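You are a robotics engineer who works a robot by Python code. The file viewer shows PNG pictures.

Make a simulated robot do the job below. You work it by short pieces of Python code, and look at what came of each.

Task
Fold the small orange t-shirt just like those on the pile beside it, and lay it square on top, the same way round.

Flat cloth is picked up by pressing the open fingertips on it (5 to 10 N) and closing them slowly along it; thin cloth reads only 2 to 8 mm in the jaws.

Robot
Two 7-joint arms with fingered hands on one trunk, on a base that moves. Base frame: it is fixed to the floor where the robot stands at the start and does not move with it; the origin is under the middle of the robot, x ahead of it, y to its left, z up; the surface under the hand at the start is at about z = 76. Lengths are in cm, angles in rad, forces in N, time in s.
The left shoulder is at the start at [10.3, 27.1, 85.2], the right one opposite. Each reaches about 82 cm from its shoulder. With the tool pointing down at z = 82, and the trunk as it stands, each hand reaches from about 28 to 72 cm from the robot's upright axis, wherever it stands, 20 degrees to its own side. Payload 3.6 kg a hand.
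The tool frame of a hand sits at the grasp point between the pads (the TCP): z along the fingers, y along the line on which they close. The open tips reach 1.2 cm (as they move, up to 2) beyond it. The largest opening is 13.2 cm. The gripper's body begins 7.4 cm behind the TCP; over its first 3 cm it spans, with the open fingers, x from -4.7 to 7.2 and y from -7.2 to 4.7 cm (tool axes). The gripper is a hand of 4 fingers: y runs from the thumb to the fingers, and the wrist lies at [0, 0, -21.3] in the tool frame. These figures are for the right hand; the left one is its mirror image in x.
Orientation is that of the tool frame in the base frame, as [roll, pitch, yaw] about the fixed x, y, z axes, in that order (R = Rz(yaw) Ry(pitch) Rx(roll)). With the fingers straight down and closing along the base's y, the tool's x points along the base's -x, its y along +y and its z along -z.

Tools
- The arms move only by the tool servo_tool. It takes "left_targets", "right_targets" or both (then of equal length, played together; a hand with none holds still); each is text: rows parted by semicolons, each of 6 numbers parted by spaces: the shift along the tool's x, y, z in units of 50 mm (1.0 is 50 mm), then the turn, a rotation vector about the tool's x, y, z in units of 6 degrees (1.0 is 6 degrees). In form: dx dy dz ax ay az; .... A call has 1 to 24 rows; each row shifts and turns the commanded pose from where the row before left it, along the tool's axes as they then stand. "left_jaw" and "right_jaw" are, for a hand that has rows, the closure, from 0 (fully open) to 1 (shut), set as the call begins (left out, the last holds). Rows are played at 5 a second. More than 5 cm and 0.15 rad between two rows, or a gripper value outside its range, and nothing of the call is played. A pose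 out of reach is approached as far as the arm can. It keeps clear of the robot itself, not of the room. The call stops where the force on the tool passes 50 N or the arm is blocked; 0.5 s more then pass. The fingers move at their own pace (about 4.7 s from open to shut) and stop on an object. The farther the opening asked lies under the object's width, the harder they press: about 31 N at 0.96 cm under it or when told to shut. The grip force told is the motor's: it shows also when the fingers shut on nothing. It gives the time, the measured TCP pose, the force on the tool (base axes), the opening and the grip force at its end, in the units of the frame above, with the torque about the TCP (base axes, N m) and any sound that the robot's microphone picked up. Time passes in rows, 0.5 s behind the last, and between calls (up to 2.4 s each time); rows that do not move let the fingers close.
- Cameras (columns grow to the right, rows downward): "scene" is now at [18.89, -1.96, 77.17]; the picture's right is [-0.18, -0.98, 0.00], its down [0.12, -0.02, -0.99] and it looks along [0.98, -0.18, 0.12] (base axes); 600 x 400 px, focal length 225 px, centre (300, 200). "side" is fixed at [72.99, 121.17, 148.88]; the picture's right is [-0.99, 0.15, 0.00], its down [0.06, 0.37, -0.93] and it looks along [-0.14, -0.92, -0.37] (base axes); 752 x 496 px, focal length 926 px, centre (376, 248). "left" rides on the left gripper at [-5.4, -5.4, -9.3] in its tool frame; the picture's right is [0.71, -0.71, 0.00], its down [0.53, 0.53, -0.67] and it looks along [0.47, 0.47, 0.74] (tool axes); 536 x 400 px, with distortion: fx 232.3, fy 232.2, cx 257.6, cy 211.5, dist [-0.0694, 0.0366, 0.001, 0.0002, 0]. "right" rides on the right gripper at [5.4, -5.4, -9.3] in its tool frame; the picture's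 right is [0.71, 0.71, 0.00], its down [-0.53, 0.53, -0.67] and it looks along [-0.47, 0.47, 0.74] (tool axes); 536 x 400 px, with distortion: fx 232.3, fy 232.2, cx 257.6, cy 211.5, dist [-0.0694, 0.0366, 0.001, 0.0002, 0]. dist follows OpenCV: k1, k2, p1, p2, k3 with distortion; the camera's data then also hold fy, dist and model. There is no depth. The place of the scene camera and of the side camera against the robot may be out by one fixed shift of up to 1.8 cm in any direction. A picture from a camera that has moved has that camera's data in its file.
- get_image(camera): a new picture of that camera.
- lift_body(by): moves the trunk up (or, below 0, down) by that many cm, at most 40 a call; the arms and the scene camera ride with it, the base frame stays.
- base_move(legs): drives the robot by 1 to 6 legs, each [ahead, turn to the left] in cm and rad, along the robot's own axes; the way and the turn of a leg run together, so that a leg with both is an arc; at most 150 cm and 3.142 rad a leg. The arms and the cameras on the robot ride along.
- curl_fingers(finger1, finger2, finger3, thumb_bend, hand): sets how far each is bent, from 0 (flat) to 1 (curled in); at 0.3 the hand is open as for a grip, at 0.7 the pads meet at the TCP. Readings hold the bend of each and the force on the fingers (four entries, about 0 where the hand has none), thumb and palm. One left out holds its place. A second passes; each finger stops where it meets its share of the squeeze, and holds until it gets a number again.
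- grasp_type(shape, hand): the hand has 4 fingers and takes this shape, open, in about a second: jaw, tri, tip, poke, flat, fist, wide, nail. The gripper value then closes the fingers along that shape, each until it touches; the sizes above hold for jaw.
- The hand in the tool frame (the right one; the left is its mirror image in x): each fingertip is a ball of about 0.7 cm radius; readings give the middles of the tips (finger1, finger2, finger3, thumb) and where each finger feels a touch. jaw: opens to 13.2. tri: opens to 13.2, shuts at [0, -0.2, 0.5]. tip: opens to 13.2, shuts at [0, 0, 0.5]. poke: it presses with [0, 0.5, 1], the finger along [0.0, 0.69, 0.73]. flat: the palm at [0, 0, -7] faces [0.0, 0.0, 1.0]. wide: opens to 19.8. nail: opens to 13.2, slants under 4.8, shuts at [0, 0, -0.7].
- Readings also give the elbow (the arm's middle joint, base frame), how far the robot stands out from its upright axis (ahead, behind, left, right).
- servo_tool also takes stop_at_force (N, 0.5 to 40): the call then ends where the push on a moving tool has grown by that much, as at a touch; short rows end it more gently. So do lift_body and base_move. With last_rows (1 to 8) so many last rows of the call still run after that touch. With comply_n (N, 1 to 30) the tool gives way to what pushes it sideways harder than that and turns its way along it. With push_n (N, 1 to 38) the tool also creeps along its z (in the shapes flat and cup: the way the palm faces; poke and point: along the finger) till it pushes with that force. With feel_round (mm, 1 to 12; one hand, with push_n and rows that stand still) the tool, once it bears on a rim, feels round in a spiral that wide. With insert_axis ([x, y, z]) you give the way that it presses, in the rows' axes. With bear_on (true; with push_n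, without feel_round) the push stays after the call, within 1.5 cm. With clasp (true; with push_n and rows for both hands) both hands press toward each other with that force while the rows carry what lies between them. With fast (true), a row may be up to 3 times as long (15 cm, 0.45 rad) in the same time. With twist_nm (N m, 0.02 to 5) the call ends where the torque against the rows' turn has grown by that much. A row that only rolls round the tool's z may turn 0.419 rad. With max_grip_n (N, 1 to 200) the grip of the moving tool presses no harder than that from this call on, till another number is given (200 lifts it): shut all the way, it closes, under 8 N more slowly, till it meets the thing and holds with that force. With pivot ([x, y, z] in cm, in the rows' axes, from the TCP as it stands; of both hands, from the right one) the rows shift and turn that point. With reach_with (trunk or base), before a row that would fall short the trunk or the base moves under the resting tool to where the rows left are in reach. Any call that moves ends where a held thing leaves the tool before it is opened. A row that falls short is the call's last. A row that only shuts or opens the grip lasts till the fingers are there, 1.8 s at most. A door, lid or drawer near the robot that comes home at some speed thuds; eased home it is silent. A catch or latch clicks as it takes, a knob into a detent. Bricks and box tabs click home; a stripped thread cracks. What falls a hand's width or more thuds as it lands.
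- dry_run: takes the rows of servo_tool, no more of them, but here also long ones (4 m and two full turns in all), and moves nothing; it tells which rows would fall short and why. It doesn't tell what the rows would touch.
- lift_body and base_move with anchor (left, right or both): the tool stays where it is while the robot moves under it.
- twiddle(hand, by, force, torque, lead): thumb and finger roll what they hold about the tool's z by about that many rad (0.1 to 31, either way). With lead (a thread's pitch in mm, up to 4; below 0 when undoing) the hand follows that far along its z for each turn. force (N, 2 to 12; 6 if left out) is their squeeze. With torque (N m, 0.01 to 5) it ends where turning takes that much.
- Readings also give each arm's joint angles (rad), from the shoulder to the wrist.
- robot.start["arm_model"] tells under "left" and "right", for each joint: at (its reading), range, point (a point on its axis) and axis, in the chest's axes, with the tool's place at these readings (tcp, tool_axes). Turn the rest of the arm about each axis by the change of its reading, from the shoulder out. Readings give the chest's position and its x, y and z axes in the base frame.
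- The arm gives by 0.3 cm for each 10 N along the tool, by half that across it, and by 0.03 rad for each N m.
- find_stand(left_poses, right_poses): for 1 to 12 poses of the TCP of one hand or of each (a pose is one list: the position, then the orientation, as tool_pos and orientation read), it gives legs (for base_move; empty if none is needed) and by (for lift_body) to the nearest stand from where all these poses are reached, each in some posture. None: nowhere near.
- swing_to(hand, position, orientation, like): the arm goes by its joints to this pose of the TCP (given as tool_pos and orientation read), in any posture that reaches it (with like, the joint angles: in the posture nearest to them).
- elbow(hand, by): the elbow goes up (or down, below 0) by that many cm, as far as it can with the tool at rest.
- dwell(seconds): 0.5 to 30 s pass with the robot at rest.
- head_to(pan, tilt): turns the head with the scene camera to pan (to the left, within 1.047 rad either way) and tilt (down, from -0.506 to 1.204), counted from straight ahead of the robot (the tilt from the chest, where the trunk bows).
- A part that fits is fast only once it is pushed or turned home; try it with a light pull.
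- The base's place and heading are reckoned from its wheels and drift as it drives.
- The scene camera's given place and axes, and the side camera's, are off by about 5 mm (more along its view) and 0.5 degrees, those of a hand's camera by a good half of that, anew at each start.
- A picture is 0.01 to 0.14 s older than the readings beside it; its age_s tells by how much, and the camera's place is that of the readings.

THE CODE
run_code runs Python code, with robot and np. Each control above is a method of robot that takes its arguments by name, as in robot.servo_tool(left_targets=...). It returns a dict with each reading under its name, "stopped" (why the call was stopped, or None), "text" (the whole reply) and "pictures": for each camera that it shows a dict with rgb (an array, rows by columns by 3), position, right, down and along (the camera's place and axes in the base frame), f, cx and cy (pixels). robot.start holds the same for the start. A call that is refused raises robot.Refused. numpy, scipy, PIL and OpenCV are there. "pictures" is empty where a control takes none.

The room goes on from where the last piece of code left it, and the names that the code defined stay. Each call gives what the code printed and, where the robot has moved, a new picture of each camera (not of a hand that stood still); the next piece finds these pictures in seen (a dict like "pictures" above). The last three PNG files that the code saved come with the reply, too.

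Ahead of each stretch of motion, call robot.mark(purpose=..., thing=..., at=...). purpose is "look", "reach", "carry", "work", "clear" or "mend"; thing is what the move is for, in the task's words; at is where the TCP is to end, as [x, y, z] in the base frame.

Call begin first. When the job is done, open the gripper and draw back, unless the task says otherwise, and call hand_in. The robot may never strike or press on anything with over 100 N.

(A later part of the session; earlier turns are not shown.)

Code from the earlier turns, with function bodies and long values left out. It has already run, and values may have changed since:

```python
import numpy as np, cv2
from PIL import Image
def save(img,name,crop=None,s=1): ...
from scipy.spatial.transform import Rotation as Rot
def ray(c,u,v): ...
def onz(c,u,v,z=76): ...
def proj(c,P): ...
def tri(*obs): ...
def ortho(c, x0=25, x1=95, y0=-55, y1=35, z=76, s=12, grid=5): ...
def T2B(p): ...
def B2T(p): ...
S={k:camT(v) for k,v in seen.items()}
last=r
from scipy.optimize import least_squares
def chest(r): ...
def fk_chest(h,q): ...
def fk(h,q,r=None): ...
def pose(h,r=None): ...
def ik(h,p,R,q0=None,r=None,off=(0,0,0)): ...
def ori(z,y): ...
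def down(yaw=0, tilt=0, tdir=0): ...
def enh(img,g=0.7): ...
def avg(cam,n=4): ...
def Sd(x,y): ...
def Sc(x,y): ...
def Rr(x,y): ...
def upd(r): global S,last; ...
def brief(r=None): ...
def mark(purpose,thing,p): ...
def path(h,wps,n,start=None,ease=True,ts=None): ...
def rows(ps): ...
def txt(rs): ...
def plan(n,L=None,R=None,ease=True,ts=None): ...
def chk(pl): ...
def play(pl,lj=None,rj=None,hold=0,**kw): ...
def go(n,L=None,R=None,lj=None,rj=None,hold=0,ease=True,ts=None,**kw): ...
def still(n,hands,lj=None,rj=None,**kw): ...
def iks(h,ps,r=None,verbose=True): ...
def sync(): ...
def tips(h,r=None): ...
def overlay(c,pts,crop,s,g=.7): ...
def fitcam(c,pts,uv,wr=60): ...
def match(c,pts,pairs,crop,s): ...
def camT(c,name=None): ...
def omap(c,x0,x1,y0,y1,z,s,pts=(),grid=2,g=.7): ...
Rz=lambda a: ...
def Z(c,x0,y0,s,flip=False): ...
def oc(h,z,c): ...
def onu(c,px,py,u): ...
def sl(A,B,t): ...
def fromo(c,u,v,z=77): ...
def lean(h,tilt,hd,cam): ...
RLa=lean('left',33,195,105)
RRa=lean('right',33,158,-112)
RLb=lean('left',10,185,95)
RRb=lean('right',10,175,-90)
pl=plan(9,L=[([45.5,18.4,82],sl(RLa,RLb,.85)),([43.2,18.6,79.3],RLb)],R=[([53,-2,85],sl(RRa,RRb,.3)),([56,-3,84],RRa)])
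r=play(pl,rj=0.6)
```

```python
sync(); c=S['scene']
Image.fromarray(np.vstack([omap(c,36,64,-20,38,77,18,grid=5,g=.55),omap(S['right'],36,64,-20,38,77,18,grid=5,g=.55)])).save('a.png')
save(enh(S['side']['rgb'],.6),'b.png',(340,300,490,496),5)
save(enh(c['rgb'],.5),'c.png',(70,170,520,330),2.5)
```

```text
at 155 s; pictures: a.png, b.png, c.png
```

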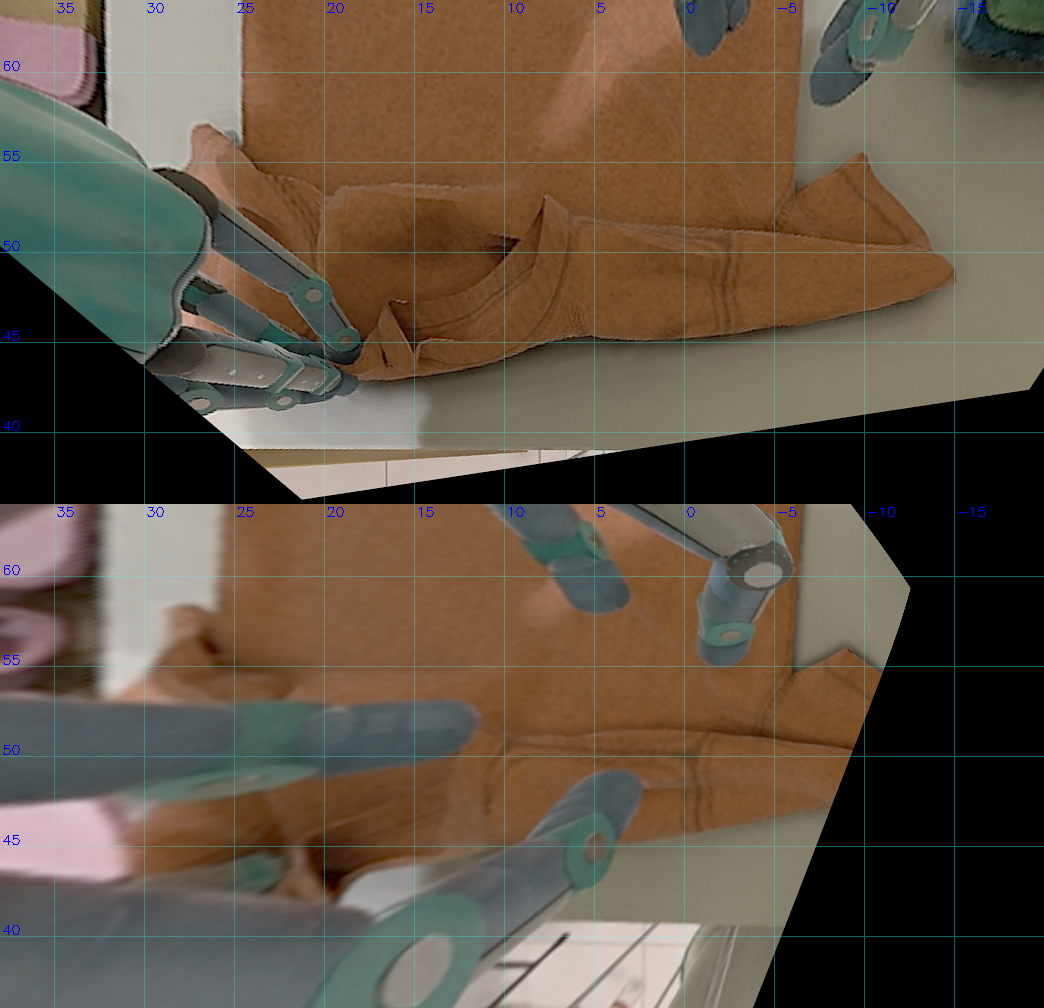

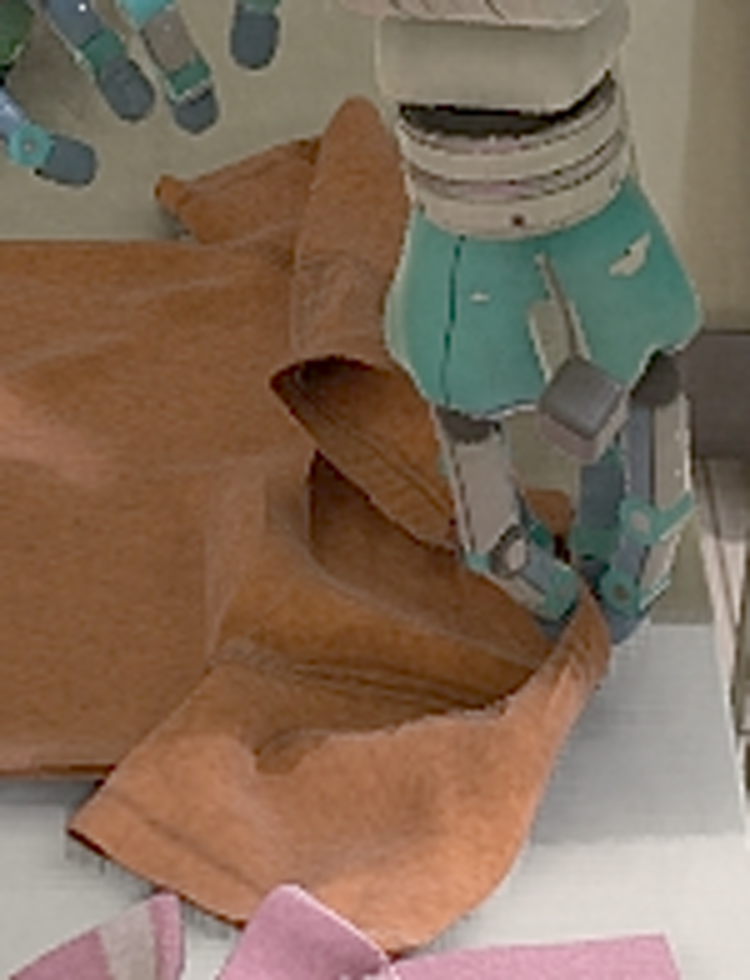

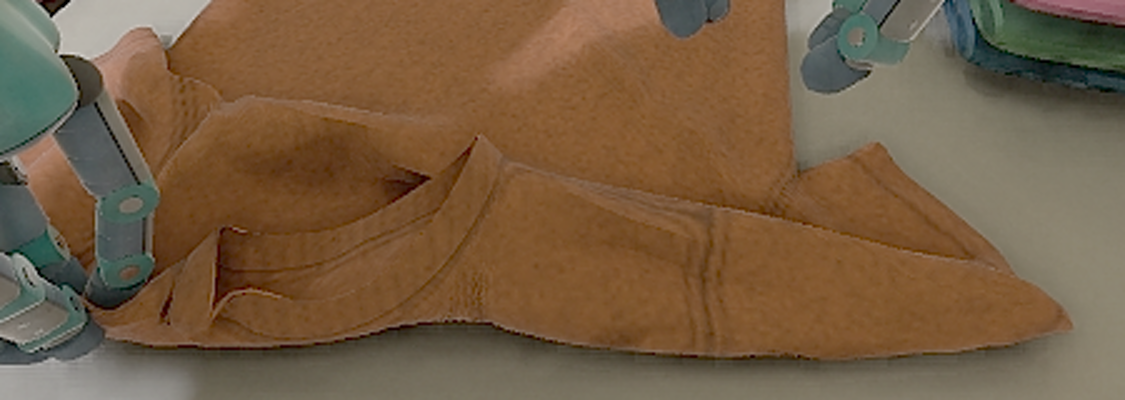

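```python
sc=Z(S['scene'],70,170,2.5); sd=Z(S['side'],340,300,5)
print('corner',tri(sc(478,135),sd(272,378)))
print('junction',tri(sc(505,165),fromo(S['right'],50.3,10)))
print('armhole',tri(sc(712,210),fromo(S['right'],51.2,-1.2)),tri(sc(712,210),sd(297,275)))
print('cuff',tri(sc(1072,325),sd(355,98)))
print('hem',onz(S['side'],184,455,76.3).round(1),onz(S['side'],224,345,76.3).round(1),onz(S['scene'],220,102,76.5).round(1),onz(S['scene'],383,118,76.5).round(1))
```

```text
corner (array([51.69,  7.14, 78.98]), [0.07, 0.07])
junction (array([51.11,  6.14, 79.04]), [0.61, 0.61])
armhole (array([51.13, -2.08, 77.53]), [0.55, 0.55]) (array([50.74, -2.46, 77.4 ]), [0.03, 0.03])
cuff (array([ 48.32, -14.7 ,  77.72]), [0.21, 0.21])
hem [80.9 24.5 76.3] [80.6 -8.2 76.3] [81.6 24.1 76.5] [80.6 -8.3 76.5]
at 155 s; pictures: none, as the robot has not moved
```

```python
RRa=lean('right',40,175,-95)
mark('mend','right shoulder of the orange t-shirt',[49.3,4.6,79.9])
pl=plan(10,R=[([54.5,3,81.5],RRa),([52.8,4.4,79.9],RRa),([49.2,4.6,79.9],RRa)]); chk(pl)
r=play(pl)
S['right']=avg('right',1); save(enh(S['right']['rgb'],.5),'b.png',(130,60,400,330),3)
r=still(9,('right',),rj=1,max_grip_n=20)
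print(r['right_fingertips'])
```

```text
right n 10 max step cm 2.13 rad 0.063
every row is in reach
right fingertips at the last pose, as now bent (base frame): [[46.6, -5.1, 81.0], [47.8, -0.5, 81.0], [51.2, -1.4, 77.9], [50.2, -5.9, 78.0]]
t=157.5 stopped=None
 left p=[43.15 18.66 79.26] z=[-0.17 -0.01 -0.98] y=[-0.63 -0.77  0.12] F=[ 0.1 -0.1 -0.5] open=0.00 grip=20.0 ff=[0.1, 0.0, 0.0, 0.0, 0.0, 0.0]
 right p=[49.23  4.58 79.88] z=[-0.64  0.06 -0.77] y=[-0.48  0.75  0.45] F=[ 0.5  0.3 -0.2] open=5.30 grip=0.1 ff=[0.0, 0.0, 0.1, 0.1, 0.0, 0.0]
t=162.3 stopped=None
 left p=[43.22 18.67 79.24] z=[-0.17 -0.01 -0.98] y=[-0.63 -0.77  0.12] F=[-0.4 -0.3 -0.2] open=0.00 grip=19.3 ff=[0.1, 0.0, 0.1, 0.0, 0.0, 0.0]
 right p=[49.26  4.6  79.88] z=[-0.64  0.06 -0.76] y=[-0.48  0.75  0.46] F=[ 0.4  0.3 -0.3] open=0.00 grip=19.7 ff=[0.0, 0.0, 0.0, 0.0, 0.0, 0.0]
[[0.64, 0.04, 0.94], [0.02, 0.79, 0.81], [-0.69, -0.02, 1.01], [0.0, -0.7, 0.61]]
at 162 s; pictures: scene, right, side, b.png
```

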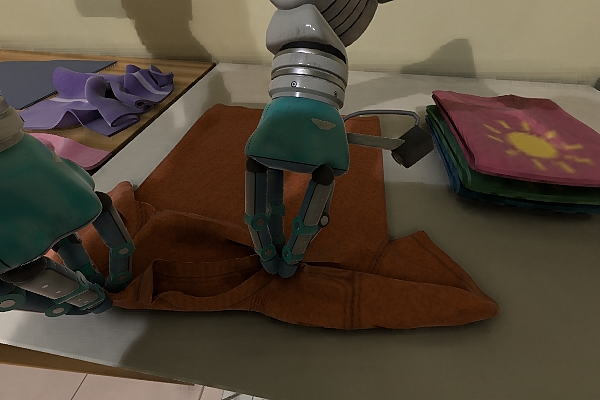

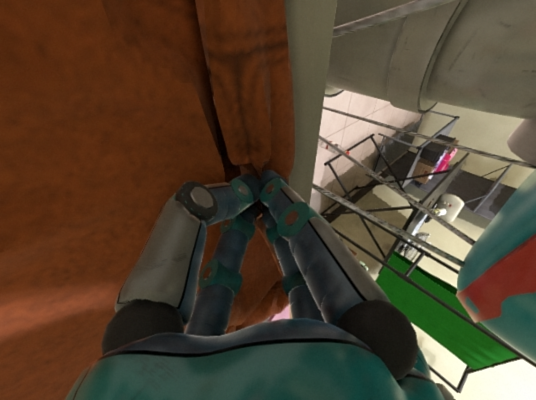

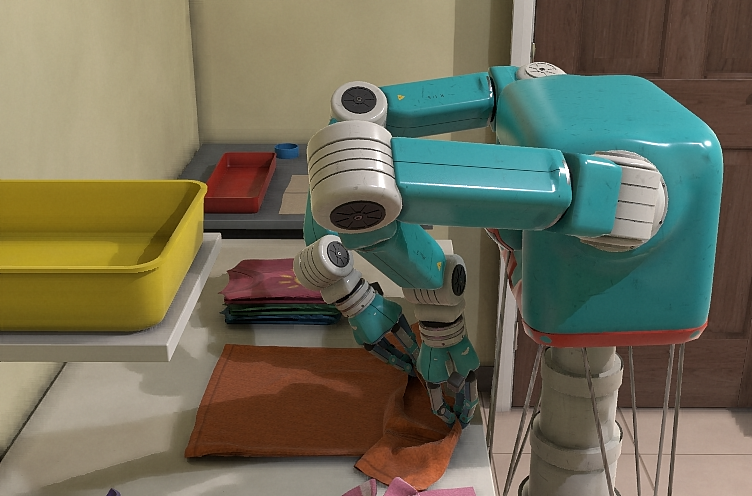

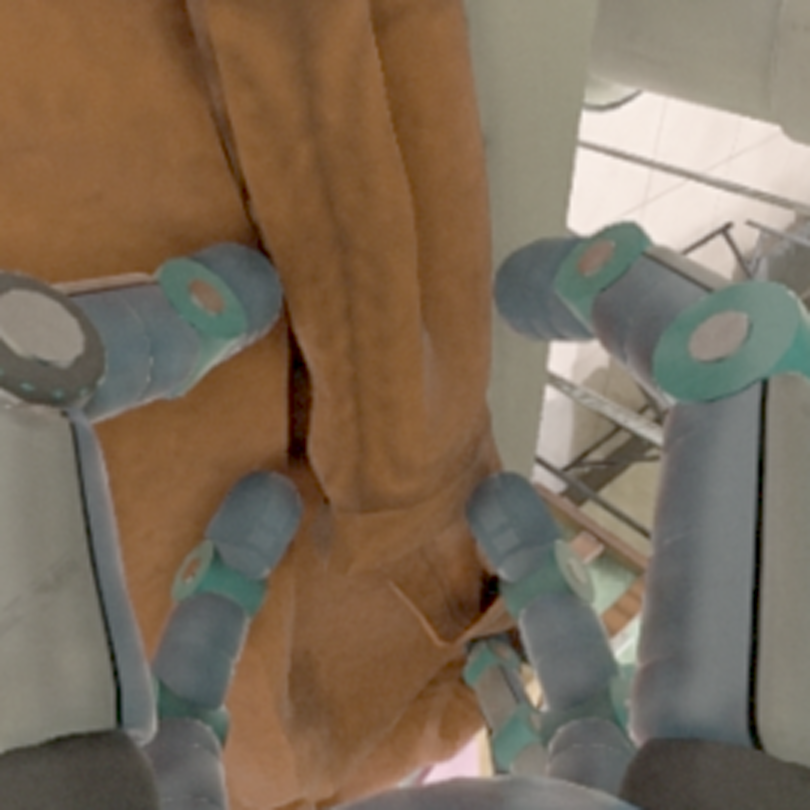

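```python
RRb=lean('right',20,165,-95); RLb2=lean('left',14,195,95)
mark('work','turn the top of the orange t-shirt out flat',[40.8,-0.3,79.8])
pl=plan(12,R=[([46,2.8,83],sl(RRa,RRb,.4)),([42.5,0.6,82],sl(RRa,RRb,.85)),([40.8,-0.4,79.6],RRb)],L=[([42.6,18.4,80.5],None),([42,18.3,80.5],RLb2),([41.4,18.2,79.1],RLb2)],ts=[0,.42,.76,1]); chk(pl)
r=play(pl)
r=upd(robot.head_to(pan=0.15,tilt=1.0))
```

```text
left n 12 max step cm 0.55 rad 0.024
right n 12 max step cm 1.39 rad 0.049
every row is in reach
left fingertips at the last pose, as now bent (base frame): [[43.1, 11.9, 78.4], [43.2, 11.0, 78.3], [44.1, 10.7, 78.2], [44.2, 11.9, 78.4]]
right fingertips at the last pose, as now bent (base frame): [[39.3, -7.1, 78.8], [39.5, -6.1, 79.1], [40.4, -6.4, 78.5], [40.3, -7.4, 78.8]]
t=165.3 stopped=None
 left p=[41.35 18.03 79.13] z=[-0.24 -0.06 -0.97] y=[-0.62 -0.76  0.2 ] F=[-1.  -5.4  0.4] open=0.00 grip=20.2 ff=[0.1, 0.0, 0.0, 0.1, 0.0, 0.1]
 right p=[40.75 -0.24 79.7 ] z=[-0.33  0.09 -0.94] y=[-0.59  0.76  0.28] F=[ 1.6  5.7 -0.1] open=0.00 grip=20.2 ff=[0.0, 0.0, 0.1, 0.0, 0.1, 0.1]
at 166 s; pictures: scene, right, left, side
```

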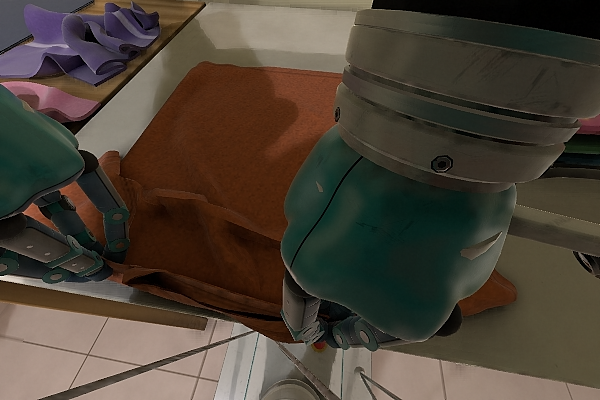

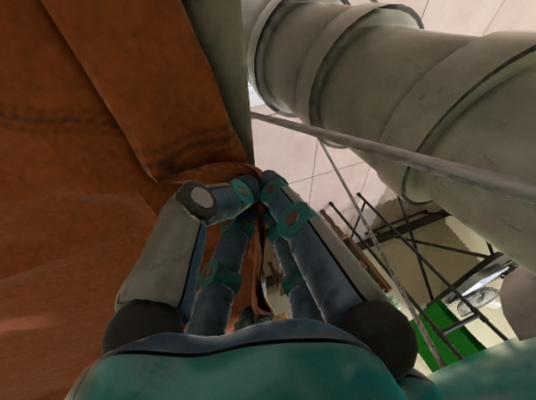

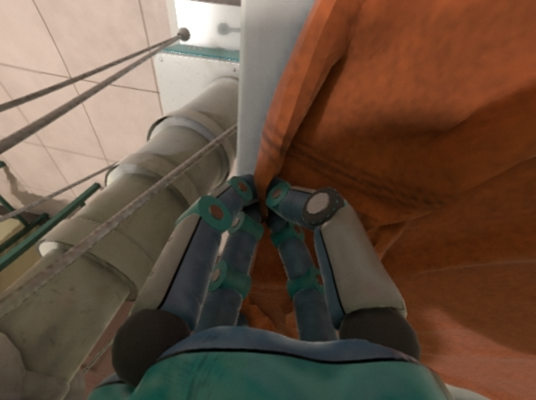

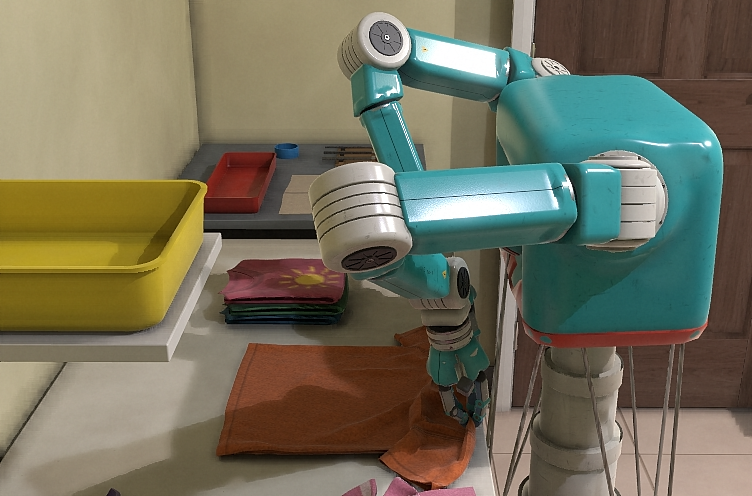

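```python
sync(); c=S['scene']
Image.fromarray(omap(c,34,84,-20,38,76.6,18,grid=5,g=.5)).save('a.png')
save(enh(S['side']['rgb'],.6),'b.png',(200,310,500,496),4)
Image.fromarray(np.hstack([enh(S['left']['rgb'],.55),enh(S['right']['rgb'],.5)])).save('c.png')
print(onz(S['side'],217,454,76.3).round(1),onz(S['side'],249,343,76.3).round(1))
```

```text
[76.3 24.3 76.3] [76.4 -8.9 76.3]
at 166 s; pictures: a.png, b.png, c.png
```

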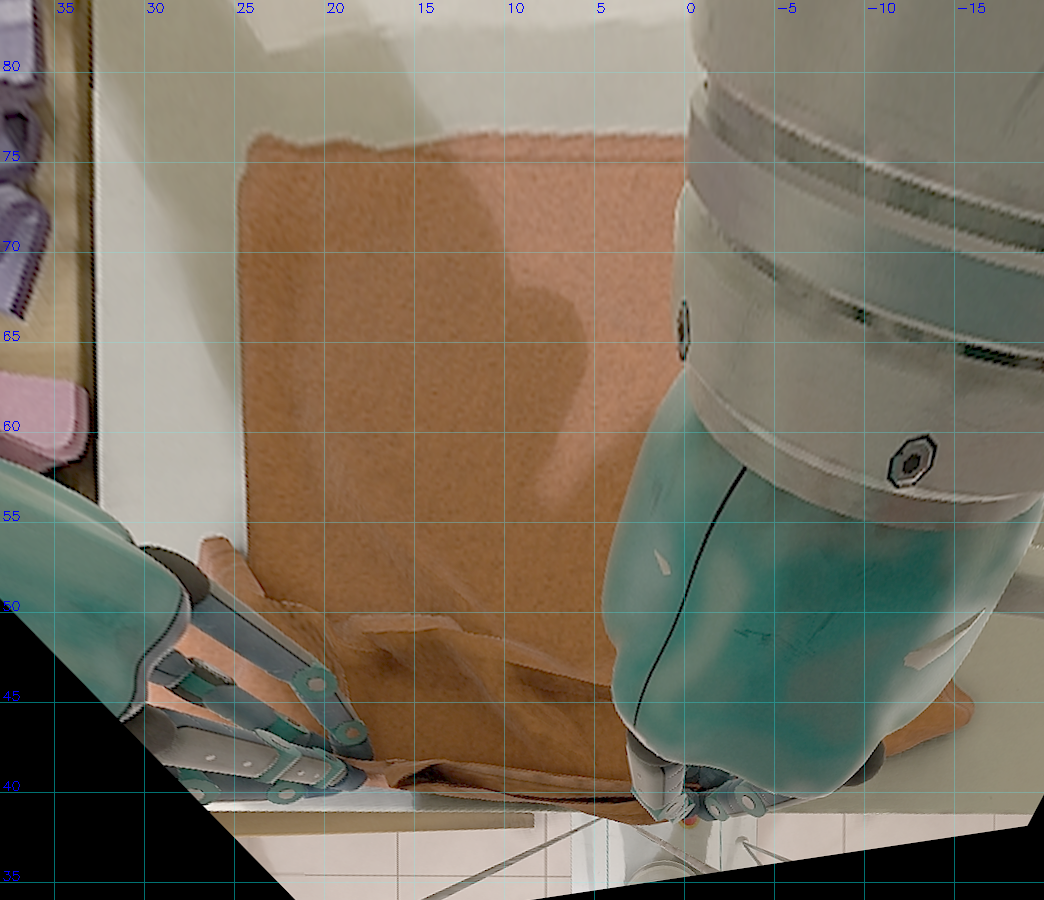

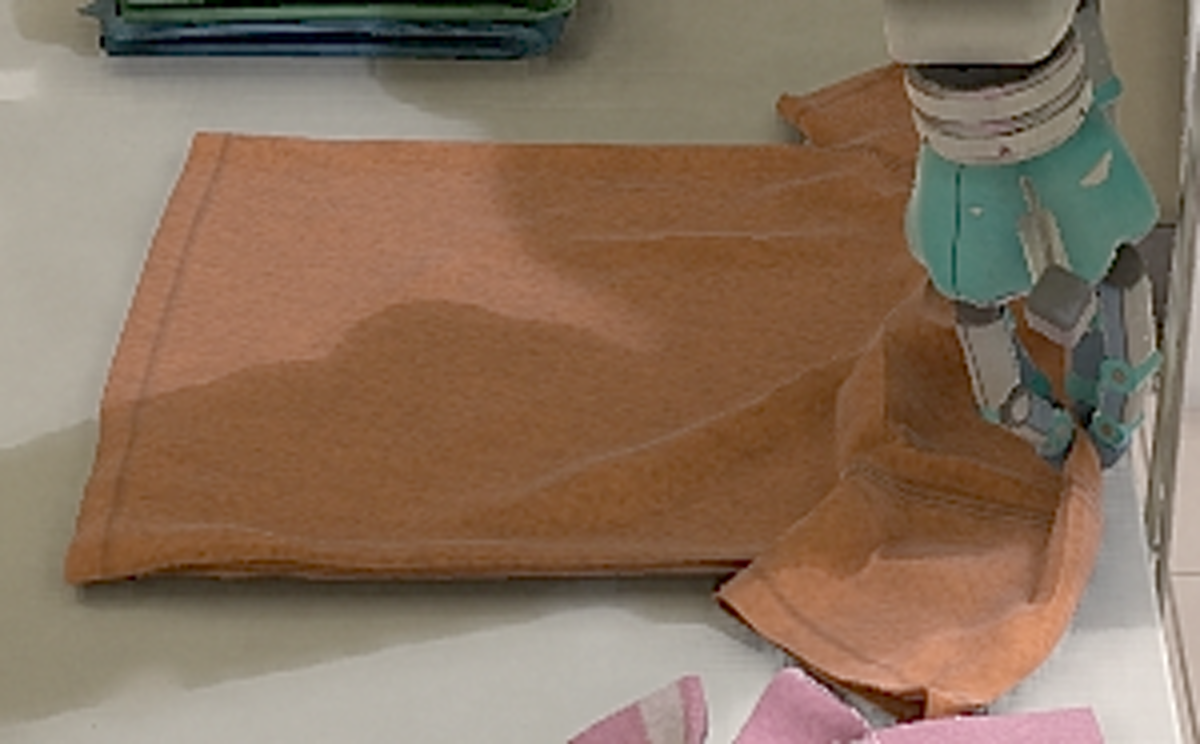

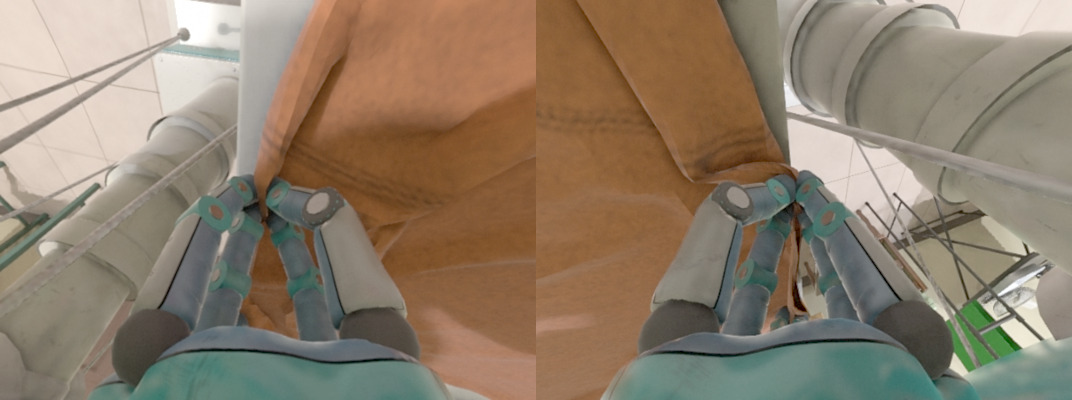

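```python
mark('work','lay the top edge of the orange t-shirt flat',[39.3,0.6,78.9])
r=go(3,R=[([40.75,0.7,79.7],None)])
r=upd(robot.base_move(legs=[[-5,0]],anchor='both')); brief(); print(r['robot x, y, heading'])
RLc=lean('left',8,-70,95); RRc=lean('right',8,80,-95)
pl=plan(8,L=[([39.8,18.0,78.3],RLc)],R=[([39.4,0.7,78.8],RRc)]); chk(pl)
```

```text
t=167.4 stopped=None
 left p=[41.37 18.15 79.08] z=[-0.24 -0.06 -0.97] y=[-0.62 -0.76  0.2 ] F=[-0.8 -3.2 -0.1] open=0.00 grip=19.7 ff=[0.0, 0.0, 0.0, 0.1, 0.1, 0.0]
 right p=[40.77  0.56 79.63] z=[-0.33  0.09 -0.94] y=[-0.59  0.76  0.28] F=[1.2 3.2 0.2] open=0.00 grip=19.7 ff=[0.0, 0.0, 0.0, 0.0, 0.0, 0.0]
t=169.4 stopped=None
 left p=[41.31 18.17 79.12] z=[-0.24 -0.06 -0.97] y=[-0.62 -0.76  0.2 ] F=[-0.9 -3.2  0. ] open=0.00 grip=20.3 ff=[0.0, 0.0, 0.1, 0.0, 0.0, 0.0]
 right p=[40.72  0.61 79.62] z=[-0.33  0.09 -0.94] y=[-0.59  0.76  0.28] F=[ 1.1  3.5 -0.3] open=0.00 grip=19.8 ff=[0.1, 0.0, 0.0, 0.1, 0.0, 0.1]
[17.05, -1.73, -0.157]
left n 8 max step cm 0.27 rad 0.046
right n 8 max step cm 0.24 rad 0.057
every row is in reach
left fingertips at the last pose, as now bent (base frame): [[41.7, 11.8, 77.4], [41.8, 10.9, 77.5], [42.8, 10.6, 77.6], [42.8, 11.8, 77.7]]
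right fingertips at the last pose, as now bent (base frame): [[38.4, -5.8, 77.7], [38.6, -4.8, 78.1], [39.6, -5.1, 77.9], [39.4, -6.1, 78.1]]
at 169 s; pictures: scene, right, side
```

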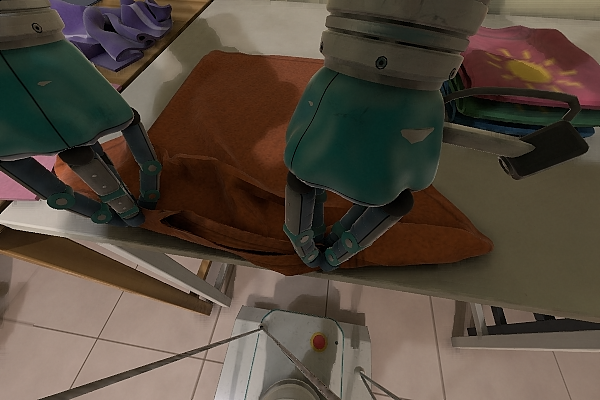

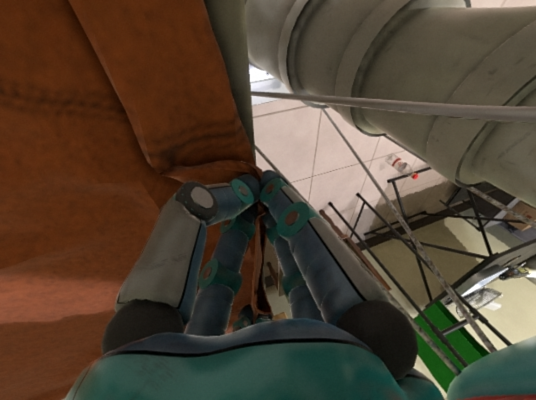

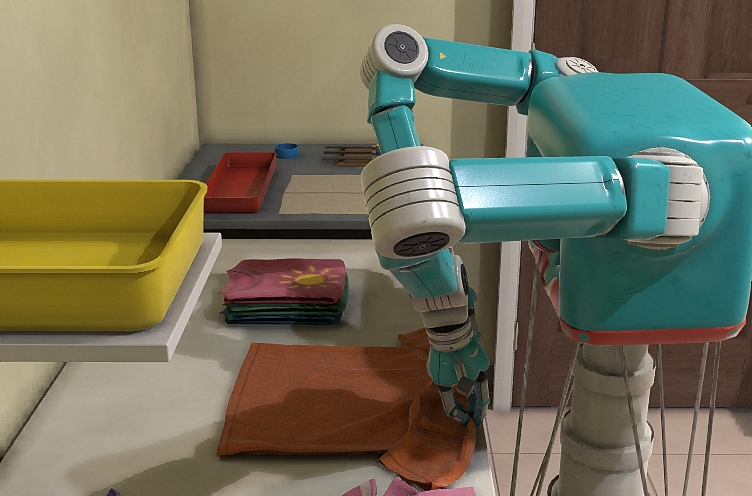

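```python
r=go(6,L=[([40.3,17.9,78.3],RLc)],R=[([39.8,1.5,78.8],RRc)])
mark('clear','orange t-shirt',[38,-2,86])
r=go(5,L=[([39.8,17.9,78.3],None)],R=[([39.3,1.5,78.8],None)],lj=0.62,rj=0.62)
pl=plan(10,L=[([37.6,18,79.0],None),([37,19,82.5],None),([42,22,88],None)],R=[([37.4,1.0,79.5],None),([37,0,83],None),([42,-4,88],None)]); chk(pl)
```

```text
t=174.1 stopped=None
 left p=[40.28 17.88 78.3 ] z=[ 0.05 -0.13 -0.99] y=[-0.65 -0.76  0.07] F=[-0.6 -0.8  1.7] open=0.00 grip=19.9 ff=[0.0, 0.1, 0.1, 0.0, 0.1, 0.1]
 right p=[39.87  1.48 78.79] z=[ 0.03  0.14 -0.99] y=[-0.64  0.76  0.09] F=[0.5 0.3 0.3] open=0.00 grip=19.9 ff=[0.1, 0.1, 0.0, 0.0, 0.0, 0.0]
t=176.4 stopped=None
 left p=[39.98 17.88 78.21] z=[ 0.05 -0.13 -0.99] y=[-0.65 -0.76  0.07] F=[-0.2 -0.  -0.2] open=4.97 grip=0.0 ff=[0.0, 0.1, 0.0, 0.0, 0.1, 0.0]
 right p=[39.25  1.45 78.81] z=[ 0.03  0.14 -0.99] y=[-0.64  0.76  0.09] F=[ 0.6 -0.  -0.3] open=5.09 grip=0.0 ff=[0.0, 0.1, 0.0, 0.0, 0.0, 0.0]
left n 10 max step cm 1.91 rad 0.000
right n 10 max step cm 1.83 rad 0.000
left hand would fall short: row 1, 2, 3, 4, 5, 6 (row 1: joint 4, 6 at its end (1 is at the shoulder); short by 1.3 cm and 0.0 rad; the last pose is in reach with the trunk moved by 10.0 cm; with reach_with the robot looks for a place from which the rows are in reach)
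right hand would fall short: row 2, 3, 4 (row 2: the arm would meet the robot's body; short by 0.7 cm and 0.0 rad; another posture of the arm reaches the last pose; with reach_with the robot looks for a place from which the rows are in reach)
left fingertips at the last pose, as now bent (base frame): [[42.8, 17.3, 87.1], [42.4, 12.9, 87.8], [46.9, 12.7, 88.0], [47.3, 17.1, 87.4]]
right fingertips at the last pose, as now bent (base frame): [[38.1, -12.1, 87.2], [39.2, -7.8, 87.8], [43.6, -8.9, 87.9], [42.5, -13.2, 87.2]]
at 176 s; pictures: scene, right, left, side
```

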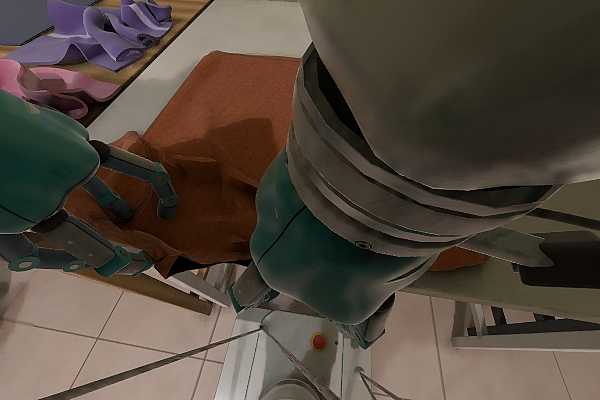

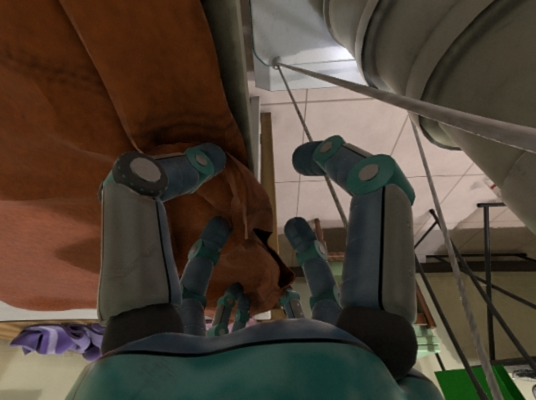

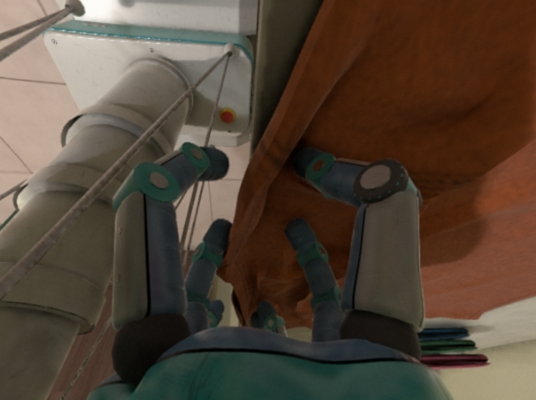

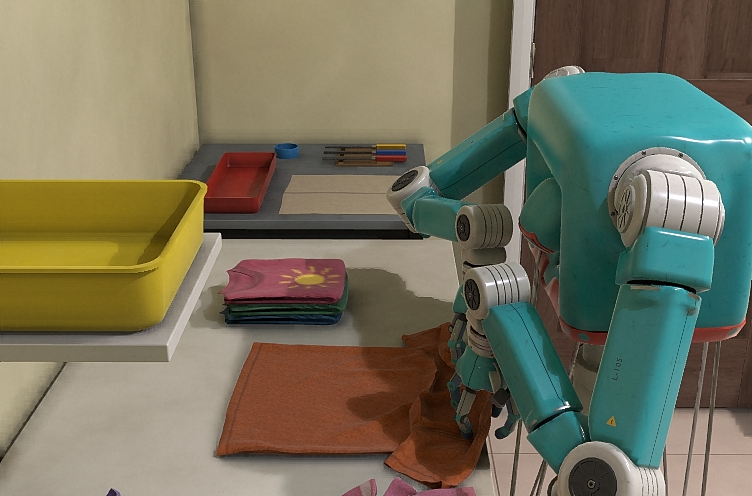

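```python
for h in ('left','right'): print(h,B2T(last[h+'_elbow']).round(1),last[h+'_joint angles'])
pl=plan(10,L=[([40.5,18.3,82.5],None),([47,21,90],None)],R=[([40,1,83],None),([47,-6,90],None)]); chk(pl)
```

```text
left [28.1 43.6 85.7] [0.206, 0.543, -0.737, 2.512, -2.517, 2.011, 2.07]
right [ 47.3 -28.7  95.3] [0.977, 0.288, -1.367, 2.175, -2.236, 1.674, 2.826]
left n 10 max step cm 1.79 rad 0.000
right n 10 max step cm 2.06 rad 0.000
left hand would fall short: row 1, 2, 3, 4, 5 (row 1: joint 4, 6 at its end (1 is at the shoulder); short by 1.2 cm and 0.0 rad; another posture of the arm reaches the last pose; with reach_with the robot looks for a place from which the rows are in reach)
left fingertips at the last pose, as now bent (base frame): [[47.6, 15.5, 89.1], [47.2, 11.1, 89.8], [51.6, 10.9, 90.0], [52.0, 15.3, 89.4]]
right fingertips at the last pose, as now bent (base frame): [[42.7, -14.9, 89.1], [43.8, -10.5, 89.8], [48.2, -11.6, 89.8], [47.1, -16.0, 89.2]]
at 176 s; pictures: scene, side
```

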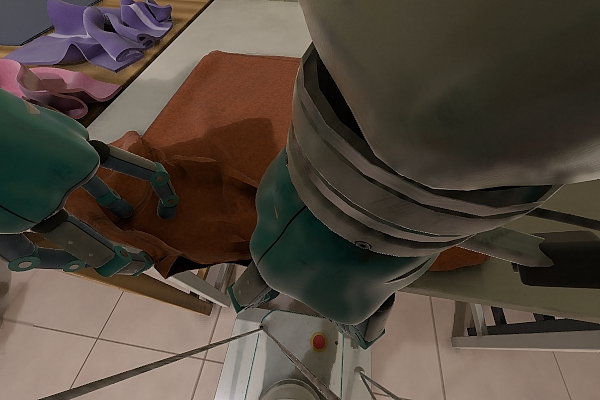

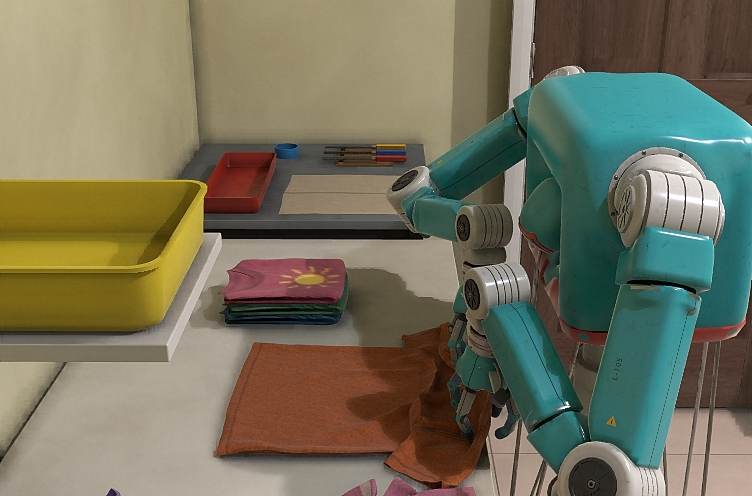

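```python
r=upd(robot.elbow(hand='left',by=30)); print(r['stopped'],B2T(r['left_elbow']).round(1),r['left_joint angles'])
r=upd(robot.elbow(hand='right',by=20)); print(r['stopped'],B2T(r['right_elbow']).round(1),r['right_joint angles']); brief()
pl=plan(10,L=[([41,18.3,82.5],lean('left',8,-140,95)),([50,22,90],lean('left',5,-120,95))],R=[([40.5,1,83],None),([50,-8,90],None)]); chk(pl)
```

```text
None [28.1 43.6 85.7] [0.206, 0.543, -0.737, 2.512, -2.517, 2.011, 2.072]
None [ 51.5 -27.1 103. ] [1.262, 0.318, -1.564, 2.178, -2.119, 1.408, 3.014]
t=178.0 stopped=None
 left p=[39.98 17.87 78.21] z=[ 0.05 -0.13 -0.99] y=[-0.65 -0.76  0.07] F=[ 0.   0.  -0.2] open=4.99 grip=0.1 ff=[0.0, 0.0, 0.0, 0.0, 0.0, 0.0]
 right p=[39.22  1.49 78.83] z=[ 0.03  0.14 -0.99] y=[-0.64  0.76  0.09] F=[ 0.6  0.2 -0.5] open=5.09 grip=0.1 ff=[0.1, 0.0, 0.1, 0.0, 0.0, 0.0]
left n 10 max step cm 2.17 rad 0.055
right n 10 max step cm 2.44 rad 0.000
left hand would fall short: row 1 (row 1: joint 4, 6 at its end (1 is at the shoulder); short by 1.1 cm and 0.035 rad; another posture of the arm reaches the last pose; with reach_with the robot looks for a place from which the rows are in reach)
left fingertips at the last pose, as now bent (base frame): [[50.6, 16.2, 89.5], [50.3, 11.7, 89.9], [54.7, 11.4, 89.7], [55.1, 15.8, 89.3]]
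right fingertips at the last pose, as now bent (base frame): [[45.4, -17.3, 89.1], [46.5, -13.0, 89.8], [50.9, -14.1, 89.8], [49.8, -18.4, 89.2]]
at 178 s; pictures: scene, side
```

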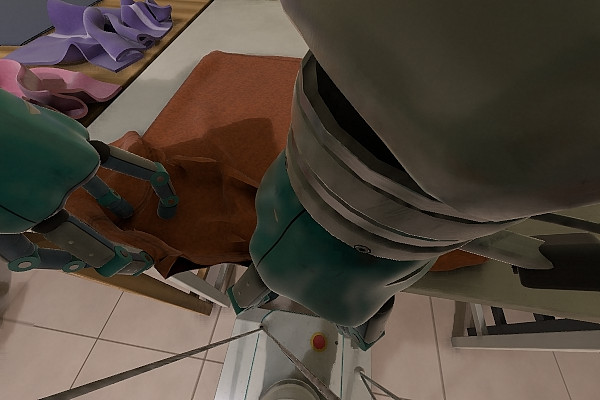

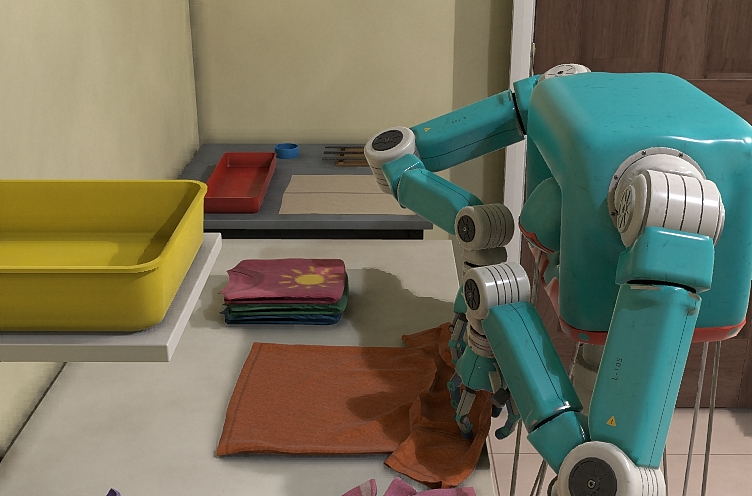

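```python
pl=plan(7,L=[([41.5,17.5,81],None),([45,18,85],lean('left',8,-60,90))],R=[([40.3,1,82],None),([45,-4,87],lean('right',5,80,-65))]); chk(pl)
r=play(pl); 
for h in ('left','right'): print(h,B2T(last[h+'_elbow']).round(1),last[h+'_joint angles'])
if last['left_elbow'][2]<105:
    r=upd(robot.elbow(hand='left',by=30)); print(r['stopped'],B2T(r['left_elbow']).round(1),r['left_joint angles'])
```

```text
left n 7 max step cm 1.50 rad 0.027
right n 7 max step cm 2.36 rad 0.113
left hand would fall short: row 1 (row 1: joint 4, 6 at its end (1 is at the shoulder); short by 0.9 cm and 0.0 rad; another posture of the arm reaches the last pose; with reach_with the robot looks for a place from which the rows are in reach)
left fingertips at the last pose, as now bent (base frame): [[45.3, 13.1, 84.1], [44.5, 8.7, 84.7], [48.9, 8.1, 85.0], [49.8, 12.4, 84.5]]
right fingertips at the last pose, as now bent (base frame): [[42.3, -13.8, 86.2], [41.0, -9.5, 86.5], [45.4, -8.2, 86.7], [46.6, -12.6, 86.4]]
t=178.8 stopped=None
 left p=[39.99 17.87 78.22] z=[ 0.05 -0.13 -0.99] y=[-0.65 -0.76  0.07] F=[-0.3  0.2 -0.3] open=4.99 grip=0.1 ff=[0.1, 0.1, 0.0, 0.0, 0.1, 0.0]
 right p=[39.91  1.2  81.06] z=[ 0.03  0.14 -0.99] y=[-0.64  0.76  0.09] F=[ 0.4  0.2 -0.3] open=5.09 grip=0.1 ff=[0.0, 0.1, 0.0, 0.1, 0.1, 0.0]
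left [28.1 43.6 85.7] [0.206, 0.543, -0.737, 2.512, -2.519, 2.011, 2.07]
right [ 51.4 -28.  103. ] [1.246, 0.342, -1.475, 2.206, -2.073, 1.478, 2.976]
None [28.1 43.6 85.7] [0.206, 0.543, -0.737, 2.512, -2.517, 2.011, 2.07]
at 179 s; pictures: scene, right, side
```

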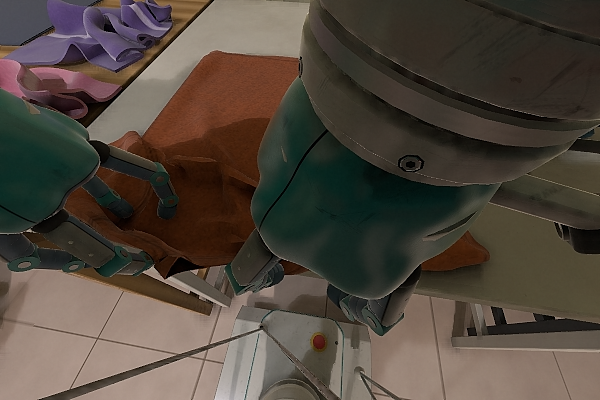

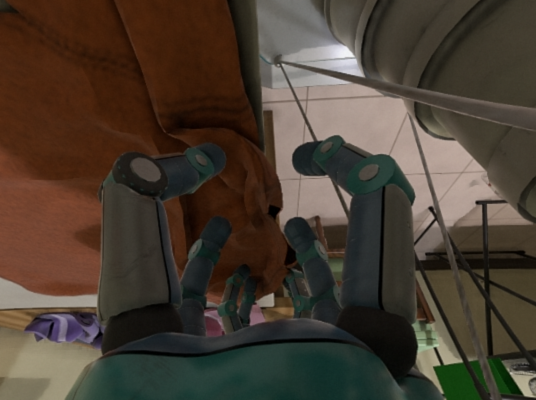

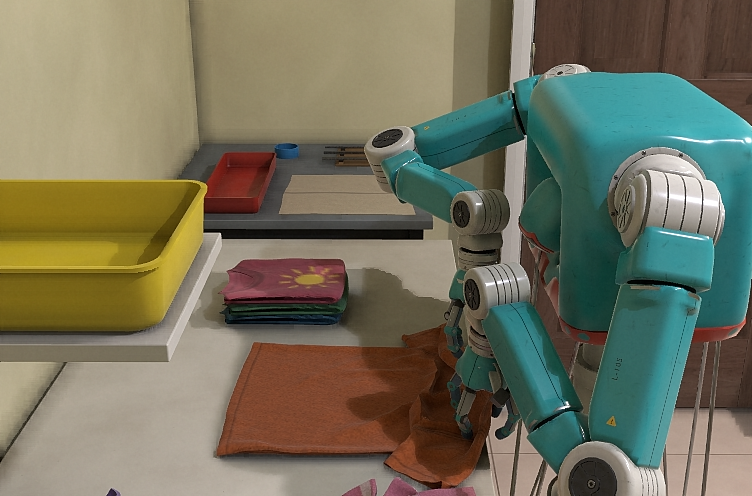

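```python
q0=np.array(last['left_joint angles']); p0,R0,_=fk('left',q0); pm,Rm=pose('left')
def seek(qs,pt,q4,q6,ez):
    def f(q):
        p,R,pts=fk('left',q)
        return np.r_[p-pt,3*Rot.from_matrix(R@R0.T).as_rotvec(),30*(q[3]-q4),30*(q[5]-q6),.3*(pts[3][2]-ez),.3*(q-qs)]
    return least_squares(f,qs).x
q=q0; ps=[(pm,Rm)]
for i in range(1,11):
    t=i/10; q=seek(q,p0+np.array([5*t**1.5,0,9*t]),2.512-.15*t,2.011-.5*t,85.7+14*t)
    p,R,pts=fk('left',q); ps.append((p-p0+pm,R@R0.T@Rm)); print(q.round(2),ps[-1][0].round(1),R[:,2].round(2),pts[3].round(0))
pl={'left':ps,'right':path('right',[([40.6,0.5,84],None),([46,-6,89],lean('right',5,80,-65))],10)}; chk(pl)
```

```text
[ 0.28  0.61 -0.73  2.5  -2.35  1.96  2.15] [40.2 17.9 79.1] [-0.01 -0.16 -0.99] [30. 45. 87.]
[ 0.35  0.66 -0.73  2.48 -2.21  1.91  2.2 ] [40.5 17.9 80. ] [-0.05 -0.18 -0.98] [32. 46. 89.]
[ 0.4   0.7  -0.72  2.47 -2.11  1.86  2.23] [40.9 17.9 80.8] [-0.09 -0.2  -0.97] [34. 47. 90.]
[ 0.46  0.75 -0.72  2.45 -2.01  1.81  2.25] [41.3 17.9 81.7] [-0.12 -0.22 -0.97] [35. 48. 92.]
[ 0.5   0.79 -0.72  2.44 -1.94  1.76  2.26] [41.8 17.9 82.6] [-0.14 -0.24 -0.96] [36. 49. 93.]
[ 0.55  0.83 -0.73  2.43 -1.86  1.71  2.26] [42.4 17.9 83.5] [-0.15 -0.26 -0.95] [37. 50. 95.]
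[ 0.59  0.87 -0.73  2.41 -1.8   1.66  2.25] [43.  17.9 84.4] [-0.16 -0.28 -0.94] [38. 50. 96.]
[ 0.63  0.9  -0.74  2.4  -1.74  1.61  2.24] [43.7 17.9 85.3] [-0.17 -0.31 -0.94] [38. 51. 98.]
[ 0.67  0.94 -0.74  2.38 -1.69  1.56  2.23] [44.4 17.9 86.2] [-0.17 -0.33 -0.93] [39. 51. 99.]
[ 0.71  0.98 -0.75  2.37 -1.64  1.51  2.21] [45.1 17.9 87.1] [-0.17 -0.35 -0.92] [ 39.  52. 101.]
left n 10 max step cm 1.16 rad 0.066
right n 10 max step cm 1.61 rad 0.078
every row is in reach
left fingertips at the last pose, as now bent (base frame): [[45.1, 12.6, 86.2], [44.9, 8.4, 87.8], [49.2, 7.9, 86.9], [49.6, 12.1, 85.4]]
right fingertips at the last pose, as now bent (base frame): [[43.0, -15.9, 88.2], [41.7, -11.6, 88.6], [46.1, -10.3, 88.8], [47.3, -14.7, 88.5]]
at 179 s; pictures: scene, side
```

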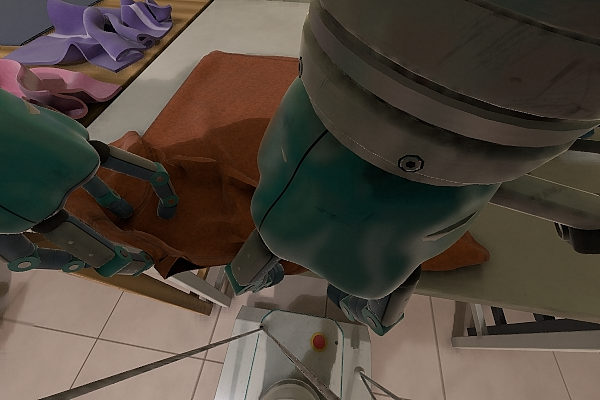

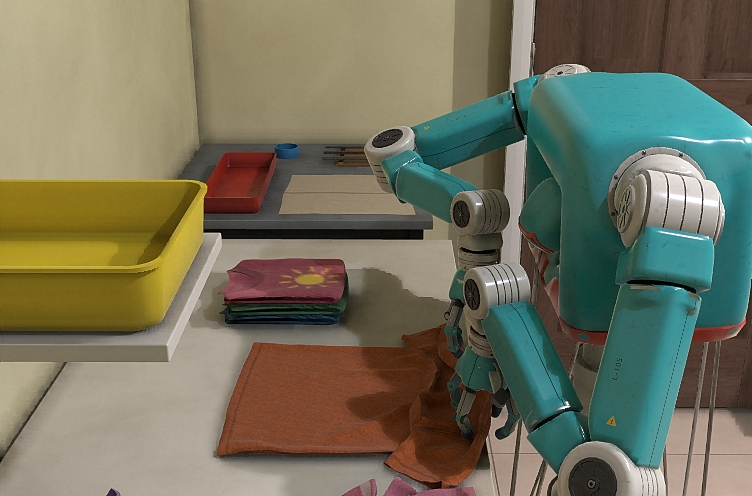

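```python
r=play(pl)
for h in ('left','right'): print(h,B2T(last[h+'_elbow']).round(1),last[h+'_joint angles'])
if last['left_elbow'][2]<112:
    r=upd(robot.elbow(hand='left',by=float(118-last['left_elbow'][2]))); print(r['stopped'],B2T(r['left_elbow']).round(1),r['left_joint angles'])
```

```text
t=181.8 stopped=None
 left p=[45.14 17.79 87.1 ] z=[-0.18 -0.35 -0.92] y=[-0.62 -0.68  0.38] F=[-0.4 -0.1 -0.4] open=4.99 grip=0.1 ff=[0.0, 0.0, 0.0, 0.0, 0.0, 0.0]
 right p=[46.08 -5.87 89.02] z=[ 0.01  0.08 -1.  ] y=[-0.94  0.34  0.02] F=[ 0.3  0.2 -0.4] open=5.09 grip=0.1 ff=[0.0, 0.1, 0.0, 0.0, 0.0, 0.1]
left [37.3 47.9 93.1] [0.525, 0.742, -0.497, 2.354, -1.737, 1.822, 2.173]
right [ 51.9 -35.9 111.4] [1.405, 0.663, -1.312, 2.276, -1.724, 1.475, 2.229]
None [ 43.7  51.6 117.4] [1.442, 1.21, -1.63, 2.375, -1.477, 0.888, 2.19]
at 184 s; pictures: scene, right, left, side
```

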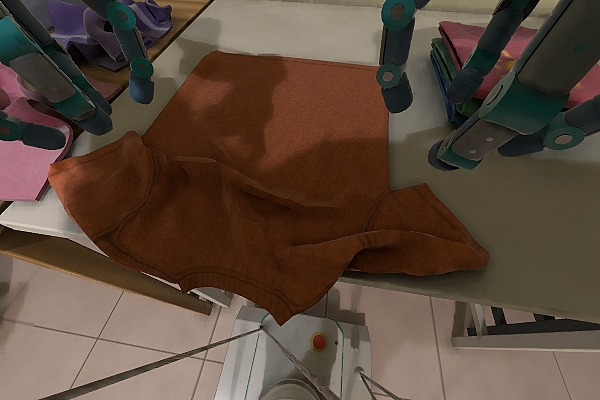

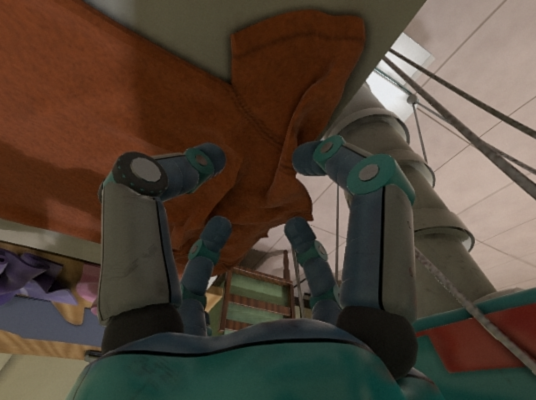

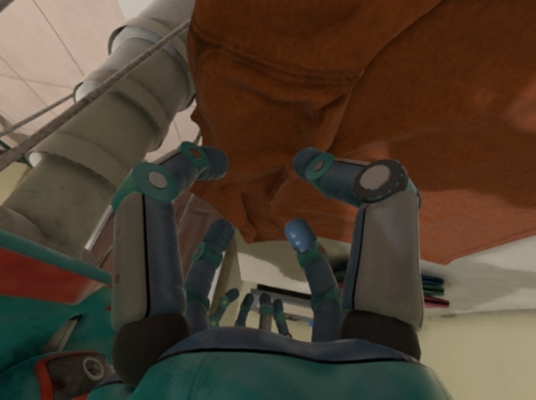

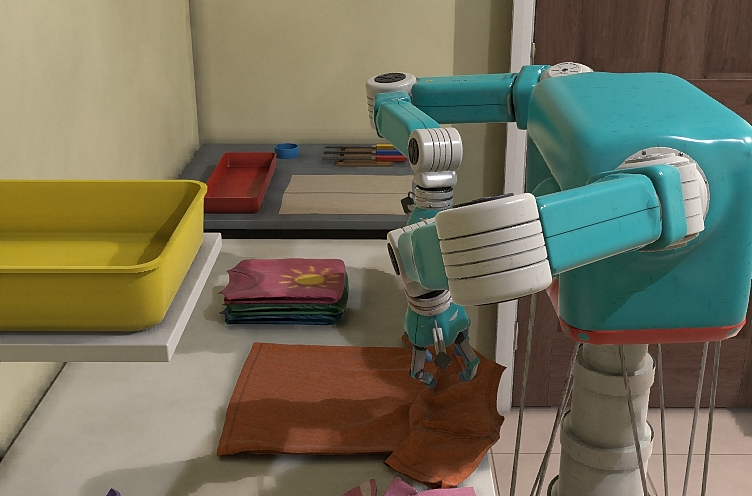

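```python
sync(); c=avg('scene',3); S['scene']=c
Image.fromarray(omap(c,30,84,-20,38,76.6,18,grid=5,g=.5)).save('a.png')
save(enh(avg('side',2)['rgb'],.6),'b.png',(200,310,520,496),4)
save(enh(c['rgb'],.5),'c.png',(30,40,510,340),2.5)
```

```text
at 184 s; pictures: a.png, b.png, c.png
```

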